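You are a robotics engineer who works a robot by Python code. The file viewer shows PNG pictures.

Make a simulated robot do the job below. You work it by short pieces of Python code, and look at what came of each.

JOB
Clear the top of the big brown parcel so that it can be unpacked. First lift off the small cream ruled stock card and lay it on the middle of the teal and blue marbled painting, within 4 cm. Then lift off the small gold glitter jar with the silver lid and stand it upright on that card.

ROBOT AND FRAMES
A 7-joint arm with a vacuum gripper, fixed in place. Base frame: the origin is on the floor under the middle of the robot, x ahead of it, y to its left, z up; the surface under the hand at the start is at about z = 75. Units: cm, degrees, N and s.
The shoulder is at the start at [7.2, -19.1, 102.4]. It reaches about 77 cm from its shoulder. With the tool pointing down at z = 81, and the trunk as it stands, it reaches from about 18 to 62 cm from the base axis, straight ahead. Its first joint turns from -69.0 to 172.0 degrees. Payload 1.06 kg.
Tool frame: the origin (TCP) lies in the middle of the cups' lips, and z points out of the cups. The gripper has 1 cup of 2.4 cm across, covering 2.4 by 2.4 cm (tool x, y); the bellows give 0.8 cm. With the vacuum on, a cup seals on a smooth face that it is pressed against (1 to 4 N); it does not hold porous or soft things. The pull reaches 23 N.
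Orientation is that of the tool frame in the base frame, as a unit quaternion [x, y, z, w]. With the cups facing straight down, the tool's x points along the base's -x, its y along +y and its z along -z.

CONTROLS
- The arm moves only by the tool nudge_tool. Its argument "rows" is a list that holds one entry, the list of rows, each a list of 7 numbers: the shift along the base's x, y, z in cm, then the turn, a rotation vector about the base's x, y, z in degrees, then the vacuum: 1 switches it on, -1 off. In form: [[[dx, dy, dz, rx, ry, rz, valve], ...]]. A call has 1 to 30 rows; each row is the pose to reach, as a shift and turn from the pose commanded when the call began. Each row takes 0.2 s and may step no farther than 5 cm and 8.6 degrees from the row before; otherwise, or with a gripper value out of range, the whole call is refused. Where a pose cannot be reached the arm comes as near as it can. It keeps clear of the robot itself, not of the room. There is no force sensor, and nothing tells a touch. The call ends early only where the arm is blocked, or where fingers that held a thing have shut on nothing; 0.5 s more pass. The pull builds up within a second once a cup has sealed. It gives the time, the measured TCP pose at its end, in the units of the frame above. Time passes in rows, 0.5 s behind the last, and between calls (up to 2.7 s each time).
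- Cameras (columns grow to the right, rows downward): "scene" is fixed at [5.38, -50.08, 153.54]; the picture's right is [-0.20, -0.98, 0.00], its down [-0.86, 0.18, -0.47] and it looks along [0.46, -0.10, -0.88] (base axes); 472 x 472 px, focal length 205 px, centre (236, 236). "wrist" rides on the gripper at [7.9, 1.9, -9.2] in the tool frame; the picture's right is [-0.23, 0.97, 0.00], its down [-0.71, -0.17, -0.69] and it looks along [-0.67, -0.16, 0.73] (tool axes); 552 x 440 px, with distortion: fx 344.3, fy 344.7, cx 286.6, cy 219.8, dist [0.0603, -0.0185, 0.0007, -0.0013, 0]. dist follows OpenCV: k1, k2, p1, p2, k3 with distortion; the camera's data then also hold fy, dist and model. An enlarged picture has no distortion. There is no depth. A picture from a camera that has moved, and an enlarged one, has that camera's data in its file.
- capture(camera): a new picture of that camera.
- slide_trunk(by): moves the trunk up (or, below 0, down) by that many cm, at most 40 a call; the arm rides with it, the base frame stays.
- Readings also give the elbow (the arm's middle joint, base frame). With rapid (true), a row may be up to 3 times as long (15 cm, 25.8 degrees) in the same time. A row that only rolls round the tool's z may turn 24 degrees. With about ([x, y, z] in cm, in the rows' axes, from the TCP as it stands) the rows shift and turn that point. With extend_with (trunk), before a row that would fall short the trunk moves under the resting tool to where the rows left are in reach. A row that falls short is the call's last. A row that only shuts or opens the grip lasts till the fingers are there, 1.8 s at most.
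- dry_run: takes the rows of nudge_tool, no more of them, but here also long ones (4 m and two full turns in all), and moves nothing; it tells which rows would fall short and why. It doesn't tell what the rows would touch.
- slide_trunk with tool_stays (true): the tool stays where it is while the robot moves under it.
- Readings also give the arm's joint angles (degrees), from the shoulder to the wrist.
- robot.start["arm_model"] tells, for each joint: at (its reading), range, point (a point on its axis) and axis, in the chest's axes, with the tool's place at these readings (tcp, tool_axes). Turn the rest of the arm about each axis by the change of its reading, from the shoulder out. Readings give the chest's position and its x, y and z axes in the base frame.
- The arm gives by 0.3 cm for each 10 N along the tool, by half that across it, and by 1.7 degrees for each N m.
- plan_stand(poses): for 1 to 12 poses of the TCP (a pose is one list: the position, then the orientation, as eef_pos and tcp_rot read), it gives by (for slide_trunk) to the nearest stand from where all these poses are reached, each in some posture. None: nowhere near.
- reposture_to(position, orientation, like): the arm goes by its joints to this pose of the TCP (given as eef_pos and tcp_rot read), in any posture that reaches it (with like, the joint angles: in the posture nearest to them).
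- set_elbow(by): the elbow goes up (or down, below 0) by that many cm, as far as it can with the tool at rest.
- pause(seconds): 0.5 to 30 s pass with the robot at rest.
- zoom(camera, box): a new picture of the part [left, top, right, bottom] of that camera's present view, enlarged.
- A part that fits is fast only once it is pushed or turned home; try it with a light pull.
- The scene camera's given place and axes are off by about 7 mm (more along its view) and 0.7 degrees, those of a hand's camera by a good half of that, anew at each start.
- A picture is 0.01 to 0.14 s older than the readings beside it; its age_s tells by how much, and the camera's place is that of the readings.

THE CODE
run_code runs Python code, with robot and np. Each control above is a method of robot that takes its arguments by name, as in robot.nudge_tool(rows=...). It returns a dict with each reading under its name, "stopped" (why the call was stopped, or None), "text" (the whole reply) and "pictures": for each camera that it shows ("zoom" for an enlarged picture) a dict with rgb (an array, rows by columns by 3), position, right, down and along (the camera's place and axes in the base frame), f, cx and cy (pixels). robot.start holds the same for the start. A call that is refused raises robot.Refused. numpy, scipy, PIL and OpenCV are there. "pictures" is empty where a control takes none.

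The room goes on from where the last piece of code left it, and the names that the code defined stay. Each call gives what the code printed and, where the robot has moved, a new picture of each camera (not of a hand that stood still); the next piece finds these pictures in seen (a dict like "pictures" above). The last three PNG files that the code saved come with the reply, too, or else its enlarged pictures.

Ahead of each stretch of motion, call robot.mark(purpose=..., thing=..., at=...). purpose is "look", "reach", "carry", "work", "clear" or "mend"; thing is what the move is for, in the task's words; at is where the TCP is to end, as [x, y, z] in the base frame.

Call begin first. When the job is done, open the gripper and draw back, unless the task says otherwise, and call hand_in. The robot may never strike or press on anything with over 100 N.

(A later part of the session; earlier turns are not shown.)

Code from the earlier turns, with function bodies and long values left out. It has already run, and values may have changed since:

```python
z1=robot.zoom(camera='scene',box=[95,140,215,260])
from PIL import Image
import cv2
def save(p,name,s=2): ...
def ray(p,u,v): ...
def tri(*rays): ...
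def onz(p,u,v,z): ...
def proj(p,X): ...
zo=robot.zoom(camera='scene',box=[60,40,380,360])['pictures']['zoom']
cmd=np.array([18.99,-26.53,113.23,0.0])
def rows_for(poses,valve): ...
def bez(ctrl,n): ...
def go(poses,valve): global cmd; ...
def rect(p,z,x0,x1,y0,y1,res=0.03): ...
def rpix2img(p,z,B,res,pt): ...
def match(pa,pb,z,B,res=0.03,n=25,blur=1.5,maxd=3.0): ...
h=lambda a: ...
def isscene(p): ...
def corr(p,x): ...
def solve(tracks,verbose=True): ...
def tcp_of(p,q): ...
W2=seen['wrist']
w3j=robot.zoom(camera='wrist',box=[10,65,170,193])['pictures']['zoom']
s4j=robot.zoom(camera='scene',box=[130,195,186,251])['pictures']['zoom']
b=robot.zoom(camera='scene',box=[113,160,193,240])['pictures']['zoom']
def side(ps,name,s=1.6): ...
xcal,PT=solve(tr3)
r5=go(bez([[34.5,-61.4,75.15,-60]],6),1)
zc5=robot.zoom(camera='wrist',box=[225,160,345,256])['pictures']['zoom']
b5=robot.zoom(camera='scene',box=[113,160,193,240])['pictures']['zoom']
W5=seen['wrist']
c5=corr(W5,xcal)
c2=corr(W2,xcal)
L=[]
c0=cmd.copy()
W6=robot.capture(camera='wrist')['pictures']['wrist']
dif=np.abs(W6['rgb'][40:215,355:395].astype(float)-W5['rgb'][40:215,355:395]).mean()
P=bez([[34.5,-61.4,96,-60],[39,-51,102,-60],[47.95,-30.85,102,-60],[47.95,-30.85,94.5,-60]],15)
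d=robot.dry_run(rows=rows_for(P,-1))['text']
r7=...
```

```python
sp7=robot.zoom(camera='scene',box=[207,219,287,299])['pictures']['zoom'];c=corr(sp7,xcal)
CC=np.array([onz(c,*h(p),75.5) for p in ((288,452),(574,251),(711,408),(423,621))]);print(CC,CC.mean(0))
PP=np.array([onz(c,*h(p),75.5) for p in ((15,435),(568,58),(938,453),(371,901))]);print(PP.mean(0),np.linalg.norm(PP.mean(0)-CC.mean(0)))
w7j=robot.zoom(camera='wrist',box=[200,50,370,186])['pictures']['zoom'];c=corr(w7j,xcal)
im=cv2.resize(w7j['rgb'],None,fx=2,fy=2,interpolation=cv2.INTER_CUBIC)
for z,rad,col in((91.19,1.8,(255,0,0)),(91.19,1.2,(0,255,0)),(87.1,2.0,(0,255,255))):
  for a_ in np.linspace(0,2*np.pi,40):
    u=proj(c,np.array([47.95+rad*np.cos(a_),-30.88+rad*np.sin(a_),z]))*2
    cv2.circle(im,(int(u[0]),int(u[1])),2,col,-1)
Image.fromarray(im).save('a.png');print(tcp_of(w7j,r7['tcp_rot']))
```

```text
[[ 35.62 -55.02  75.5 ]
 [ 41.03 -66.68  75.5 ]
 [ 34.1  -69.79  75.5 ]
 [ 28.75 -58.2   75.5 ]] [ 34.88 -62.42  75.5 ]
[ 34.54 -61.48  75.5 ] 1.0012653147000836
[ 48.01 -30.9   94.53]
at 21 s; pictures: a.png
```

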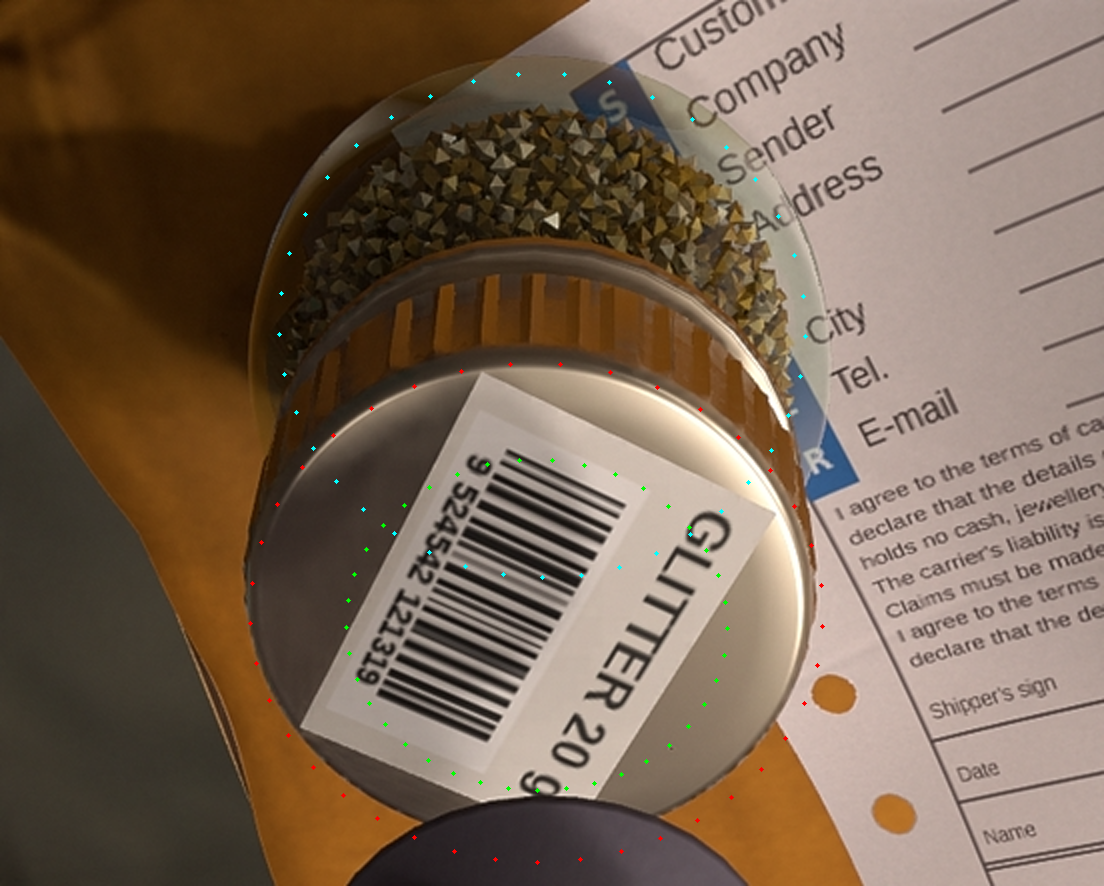

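```python
robot.mark(purpose='reach',thing='small gold glitter jar with the silver lid',at=[47.93,-30.77,90.8])
r8=go(bez([[47.93,-30.77,90.8,-60]],6),[-1]*5+[1])
zc8=robot.zoom(camera='wrist',box=[225,160,345,256])['pictures']['zoom'];save(zc8,'a.png')
print(tcp_of(zc8,r8['tcp_rot']))
```

```text
t: 22.5
eef_pos: [48.01, -30.78, 90.96]
tcp_rot: [0.502, 0.865, -0.002, 0.0]
joint angles: [-14.2, 126.7, 36.3, 85.9, -63.8, 77.3, -102.1]
elbow: [22.87, -42.42, 114.18]
joints allow a turn about the tool's z of: [290.0, -70.0]
trunk travel left (down, up): [-31.8, 17.4]
chest position: [5.52, -0.02, 103.45]
chest axes: [[0.8493, -0.0001, -0.528], [0.0, 1.0, -0.0001], [0.528, 0.0001, 0.8493]]
stopped None cmd [ 47.93 -30.77  90.8  -60.  ]
[ 47.86 -30.91  90.86]
at 23 s; pictures: scene, wrist, a.png
```

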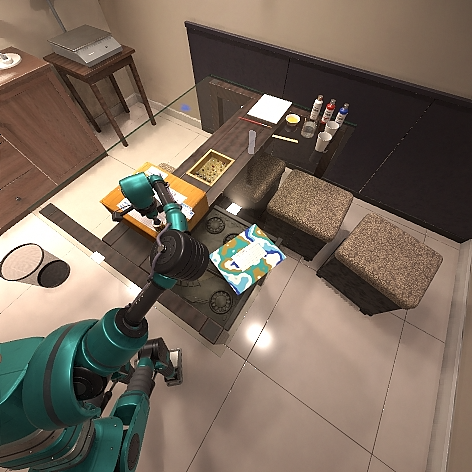

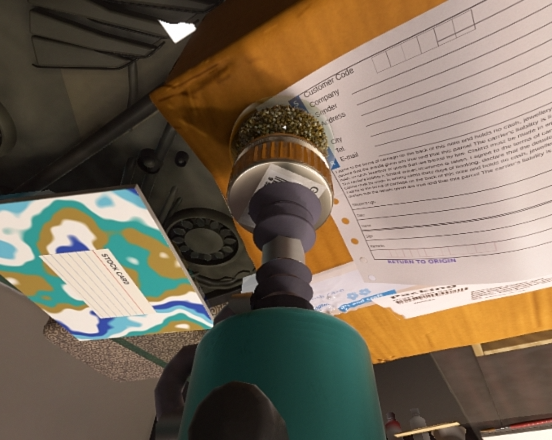

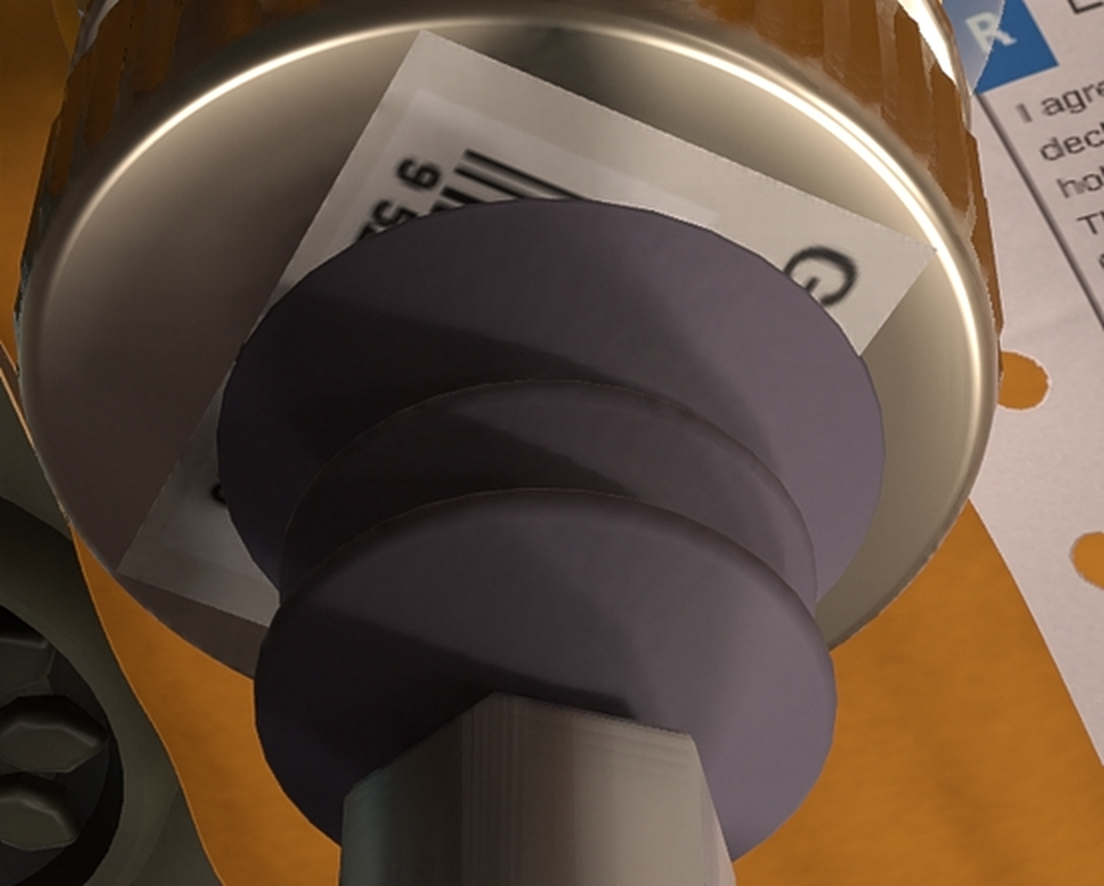

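```python
W8=seen['wrist']
robot.mark(purpose='carry',thing='small gold glitter jar with the silver lid',at=[34.8,-62.3,79.3])
r9=go(bez([[47.93,-30.77,96,-60]],7),1)
save(robot.zoom(camera='wrist',box=[170,50,420,250])['pictures']['zoom'],'a.png')
```

```text
t: 24.2
eef_pos: [48.02, -30.85, 96.11]
tcp_rot: [0.502, 0.865, -0.001, 0.002]
joint angles: [-10.5, 127.7, 39.1, 82.6, -62.2, 84.7, -103.4]
elbow: [22.28, -41.87, 115.79]
joints allow a turn about the tool's z of: [290.0, -70.0]
trunk travel left (down, up): [-31.8, 17.4]
chest position: [5.44, 0.09, 103.45]
chest axes: [[0.8497, 0.0, -0.5273], [0.0, 1.0, 0.0], [0.5273, 0.0, 0.8497]]
stopped None cmd [ 47.93 -30.77  96.   -60.  ]
at 24 s; pictures: scene, wrist, a.png
```

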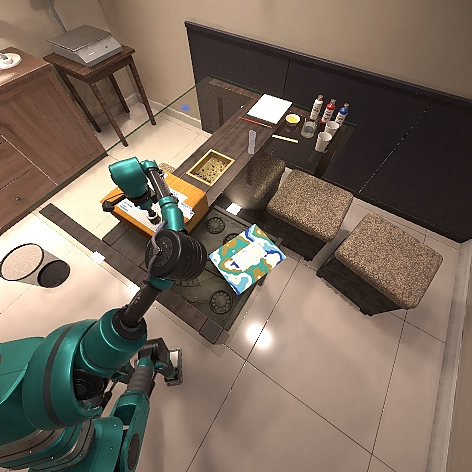

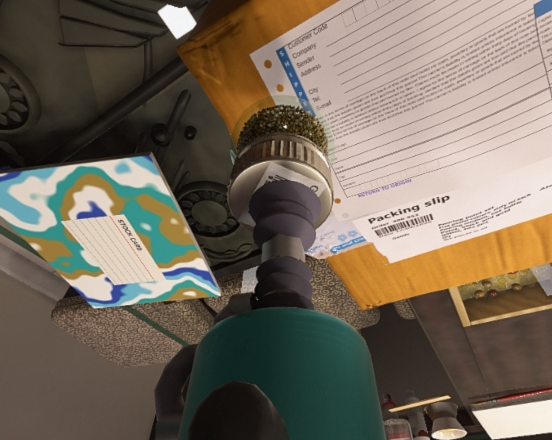

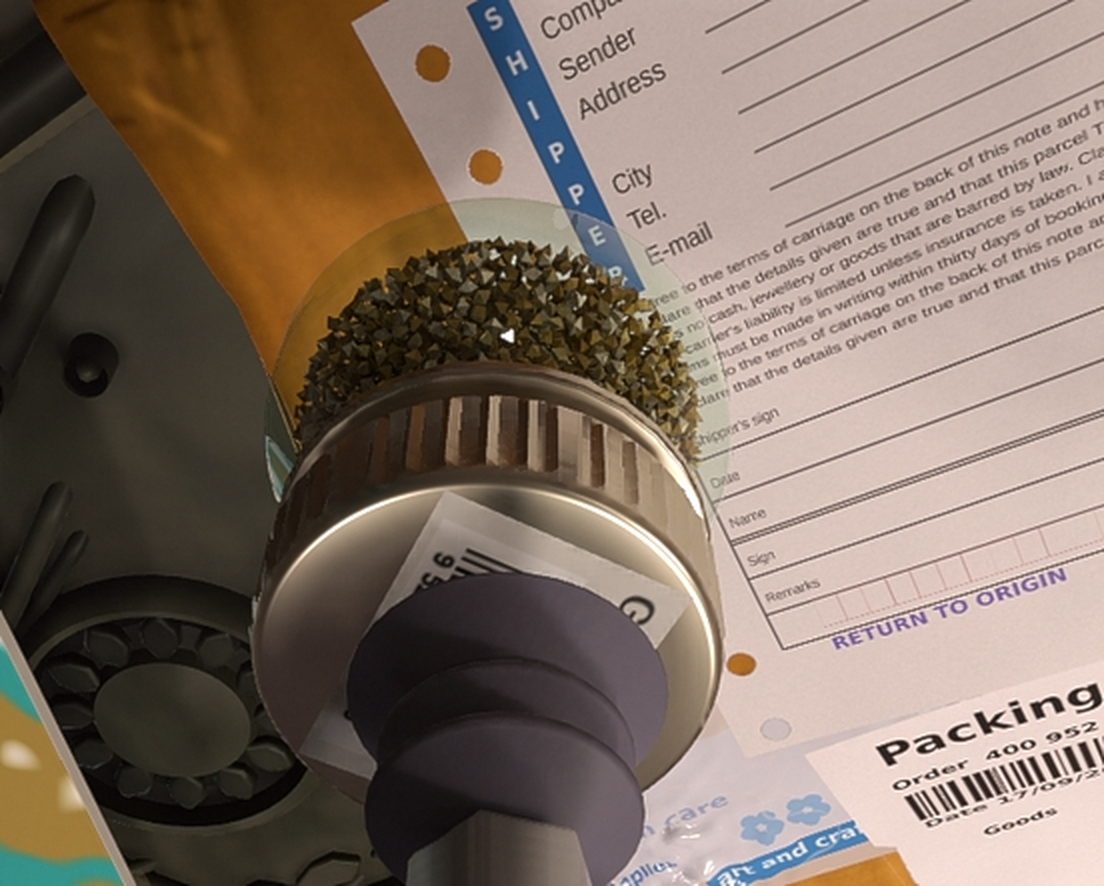

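```python
T=[34.85,-62.3]
P=bez([[43,-42,97.5,-60],[*T,97,-60],[*T,92,-60],[*T,79.8,-60]],17)
# stretch the last centimetres into a slow touch-down
P=np.vstack([P[:-3],[[*T,z,-60] for z in (81.6,80.5,79.85,79.45,79.25,79.15)]])
print(P)
d=robot.dry_run(rows=rows_for(P,1))['text'];print(d)
if 'every row' in d:
    robot.mark(purpose='carry',thing='small gold glitter jar with the silver lid',at=[*T,79.15])
    r10=go(P,1)
    w10=robot.zoom(camera='wrist',box=[170,50,420,250])['pictures']['zoom'];save(w10,'a.png')
    s10=robot.zoom(camera='scene',box=[207,219,287,299])['pictures']['zoom'];save(s10,'b.png')
    print(tcp_of(w10,r10['tcp_rot']))
```

```text
[[ 47.78 -31.12  96.05 -60.  ]
 [ 47.32 -32.16  96.17 -60.  ]
 [ 46.59 -33.86  96.33 -60.  ]
 [ 45.61 -36.16  96.5  -60.  ]
 [ 44.42 -38.99  96.61 -60.  ]
 [ 43.05 -42.26  96.63 -60.  ]
 [ 41.56 -45.84  96.49 -60.  ]
 [ 40.01 -49.61  96.1  -60.  ]
 [ 38.46 -53.39  95.33 -60.  ]
 [ 37.01 -56.96  93.97 -60.  ]
 [ 35.83 -59.86  91.72 -60.  ]
 [ 35.17 -61.51  88.68 -60.  ]
 [ 34.93 -62.11  85.68 -60.  ]
 [ 34.86 -62.27  83.18 -60.  ]
 [ 34.85 -62.3   81.6  -60.  ]
 [ 34.85 -62.3   80.5  -60.  ]
 [ 34.85 -62.3   79.85 -60.  ]
 [ 34.85 -62.3   79.45 -60.  ]
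 [ 34.85 -62.3   79.25 -60.  ]
 [ 34.85 -62.3   79.15 -60.  ]]
every row is in reach
t: 28.5
eef_pos: [34.91, -62.35, 79.61]
tcp_rot: [0.502, 0.865, -0.002, 0.001]
joint angles: [-0.2, 92.7, 16.5, 55.0, -79.2, 78.5, -154.7]
elbow: [10.65, -49.26, 102.65]
joints allow a turn about the tool's z of: [320.0, -10.0]
trunk travel left (down, up): [-31.8, 17.4]
chest position: [5.48, 0.08, 103.41]
chest axes: [[0.8497, -0.0003, -0.5272], [0.0, 1.0, -0.0006], [0.5272, 0.0005, 0.8497]]
stopped None cmd [ 34.85 -62.3   79.15 -60.  ]
[ 34.96 -62.49  79.63]
at 29 s; pictures: scene, wrist, a.png, b.png
```

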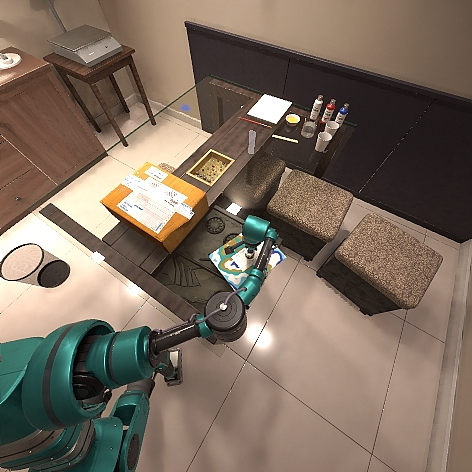

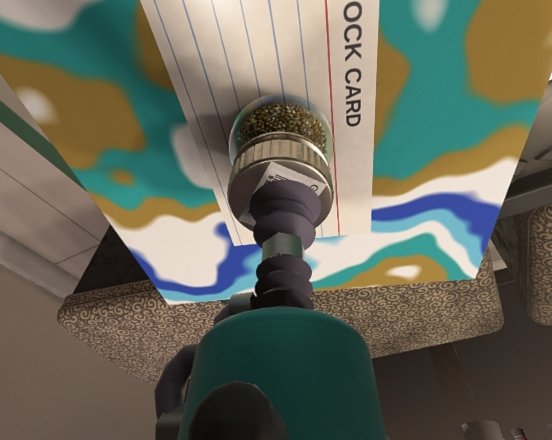

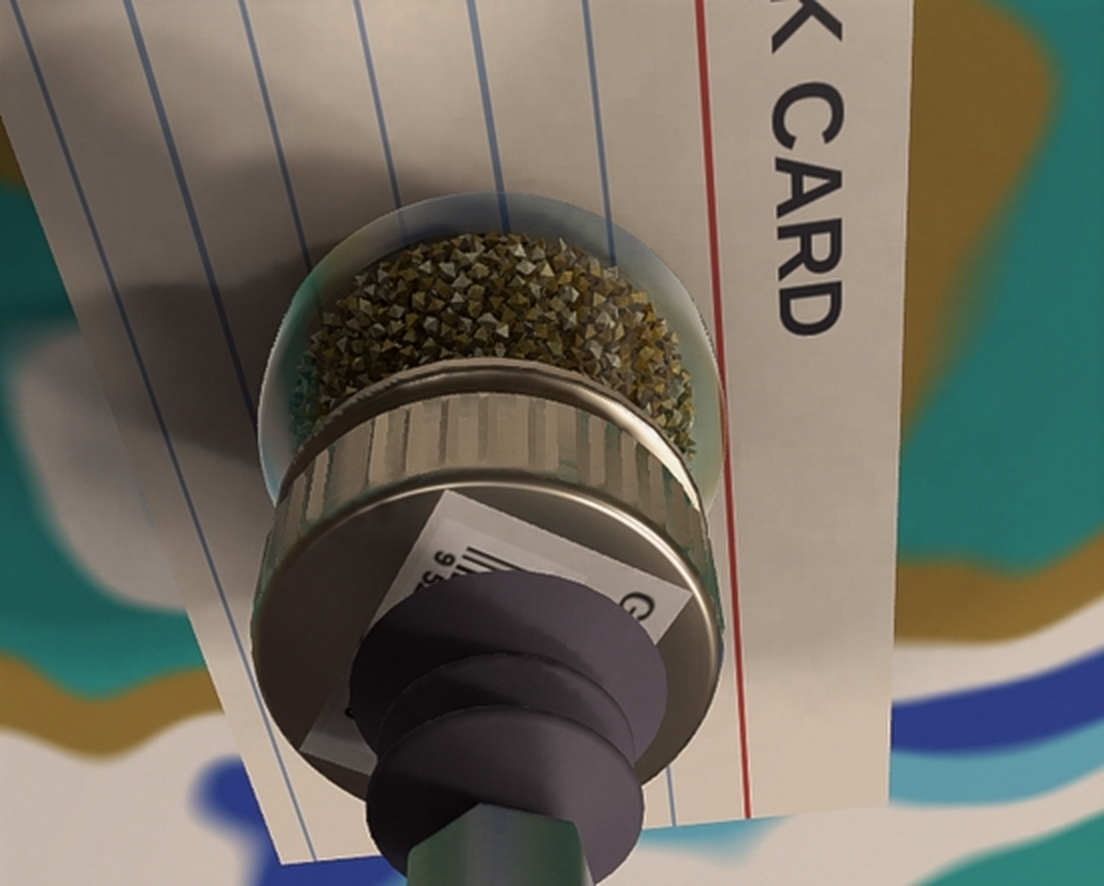

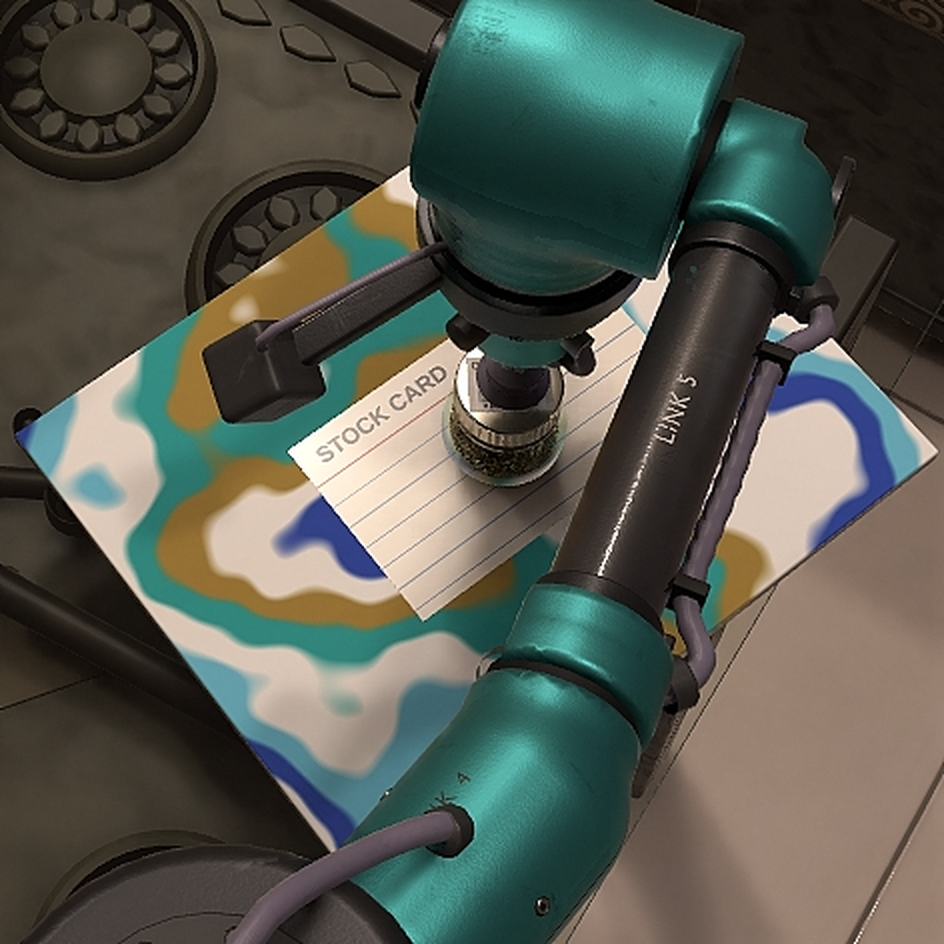

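```python
robot.mark(purpose='clear',thing='small gold glitter jar with the silver lid',at=[*T,95])
P=[[*T,z,-60] for z in (79.3,79.4,79.5,79.9,80.7,82.2,84.6,87.6,90.6,93,94.5,95)]
r11=go(P,-1)
s11=robot.zoom(camera='scene',box=[207,219,287,299])['pictures']['zoom'];save(s11,'a.png')
a11=robot.zoom(camera='scene',box=[95,140,215,260])['pictures']['zoom'];side([z1['pictures']['zoom'],a11],'b.png')
o11=robot.zoom(camera='scene',box=[60,40,380,360])['pictures']['zoom'];side([zo,o11],'c.png')
```

```text
t: 31.4
eef_pos: [34.78, -62.42, 95.0]
tcp_rot: [0.502, 0.865, -0.001, 0.002]
joint angles: [16.1, 97.9, 27.0, 51.1, -91.1, 103.2, -156.0]
elbow: [11.5, -48.96, 106.77]
joints allow a turn about the tool's z of: [320.0, -10.0]
trunk travel left (down, up): [-31.8, 17.4]
chest position: [5.47, -0.02, 103.39]
chest axes: [[0.8494, 0.0, -0.5277], [0.0, 1.0, 0.0], [0.5277, 0.0, 0.8494]]
stopped None cmd [ 34.85 -62.3   95.   -60.  ]
at 31 s; pictures: scene, wrist, a.png, b.png, c.png
```

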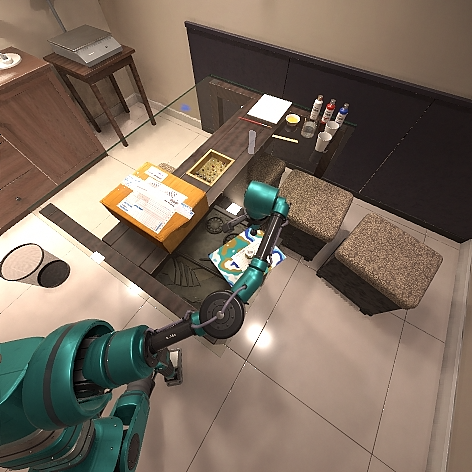

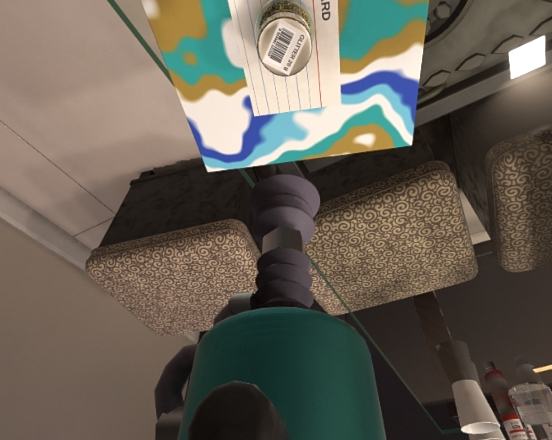

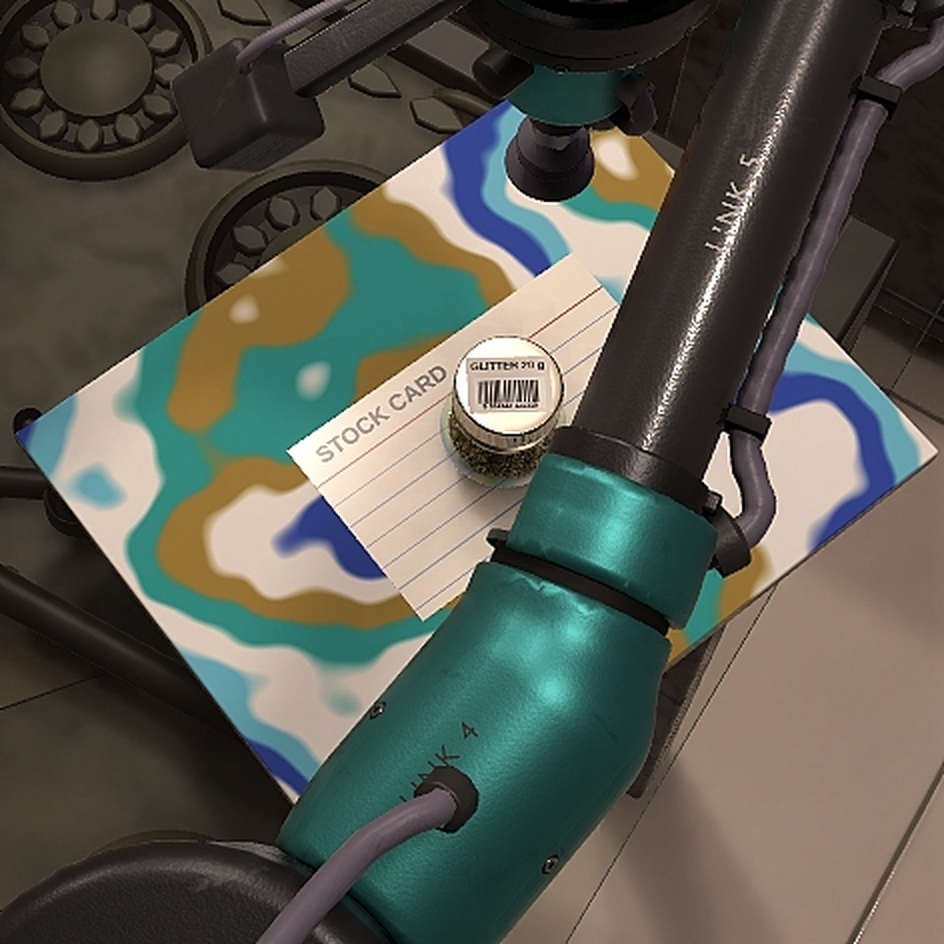

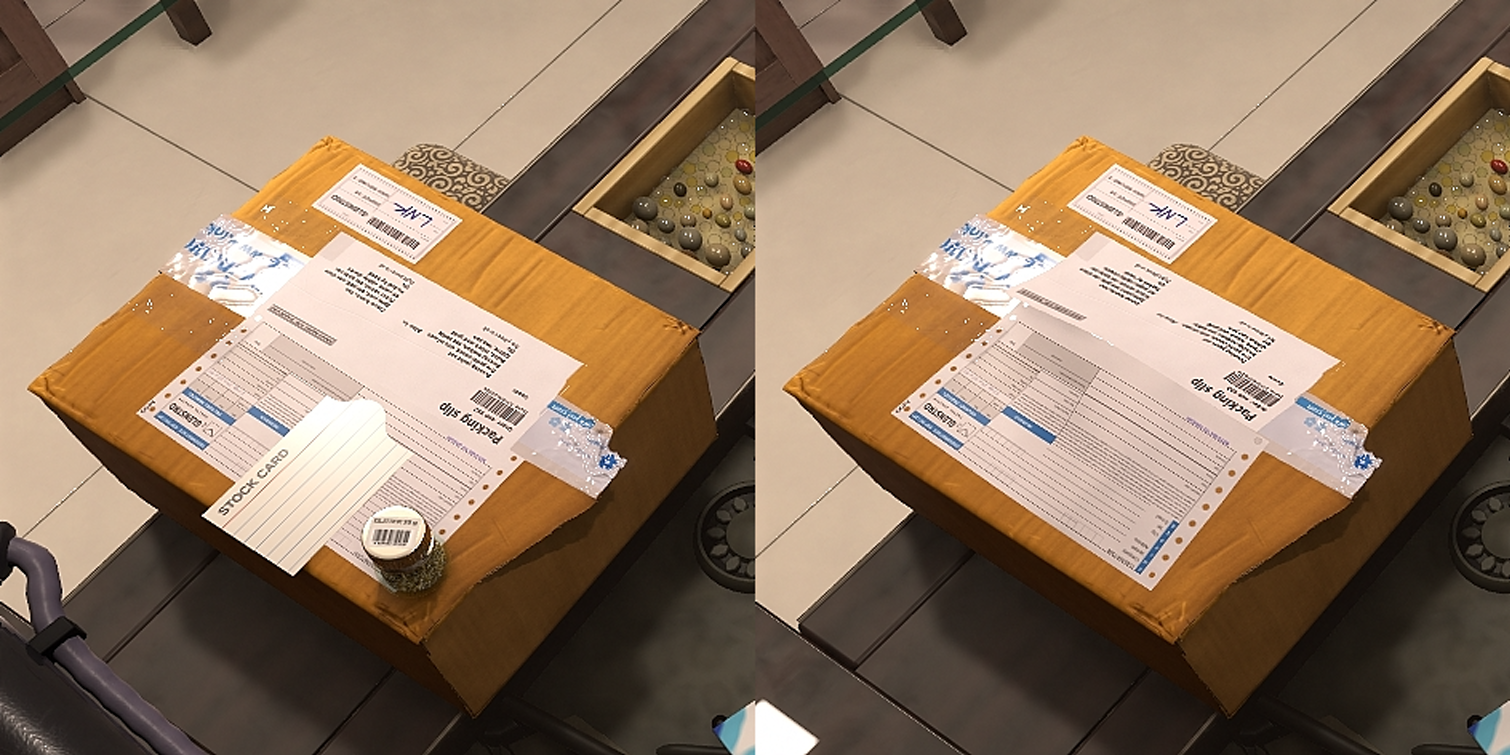

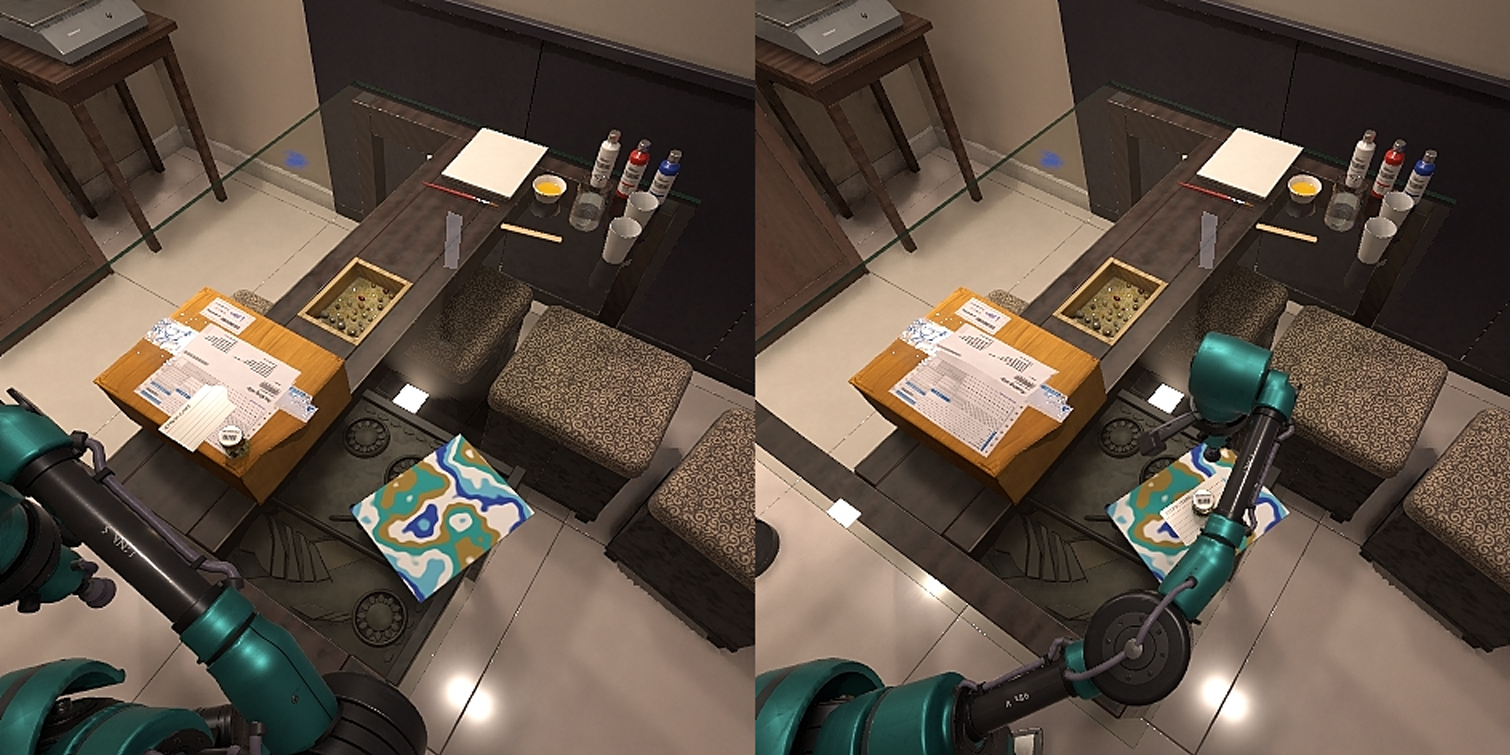

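Request:
hand_in()

```text
Handed in.
```

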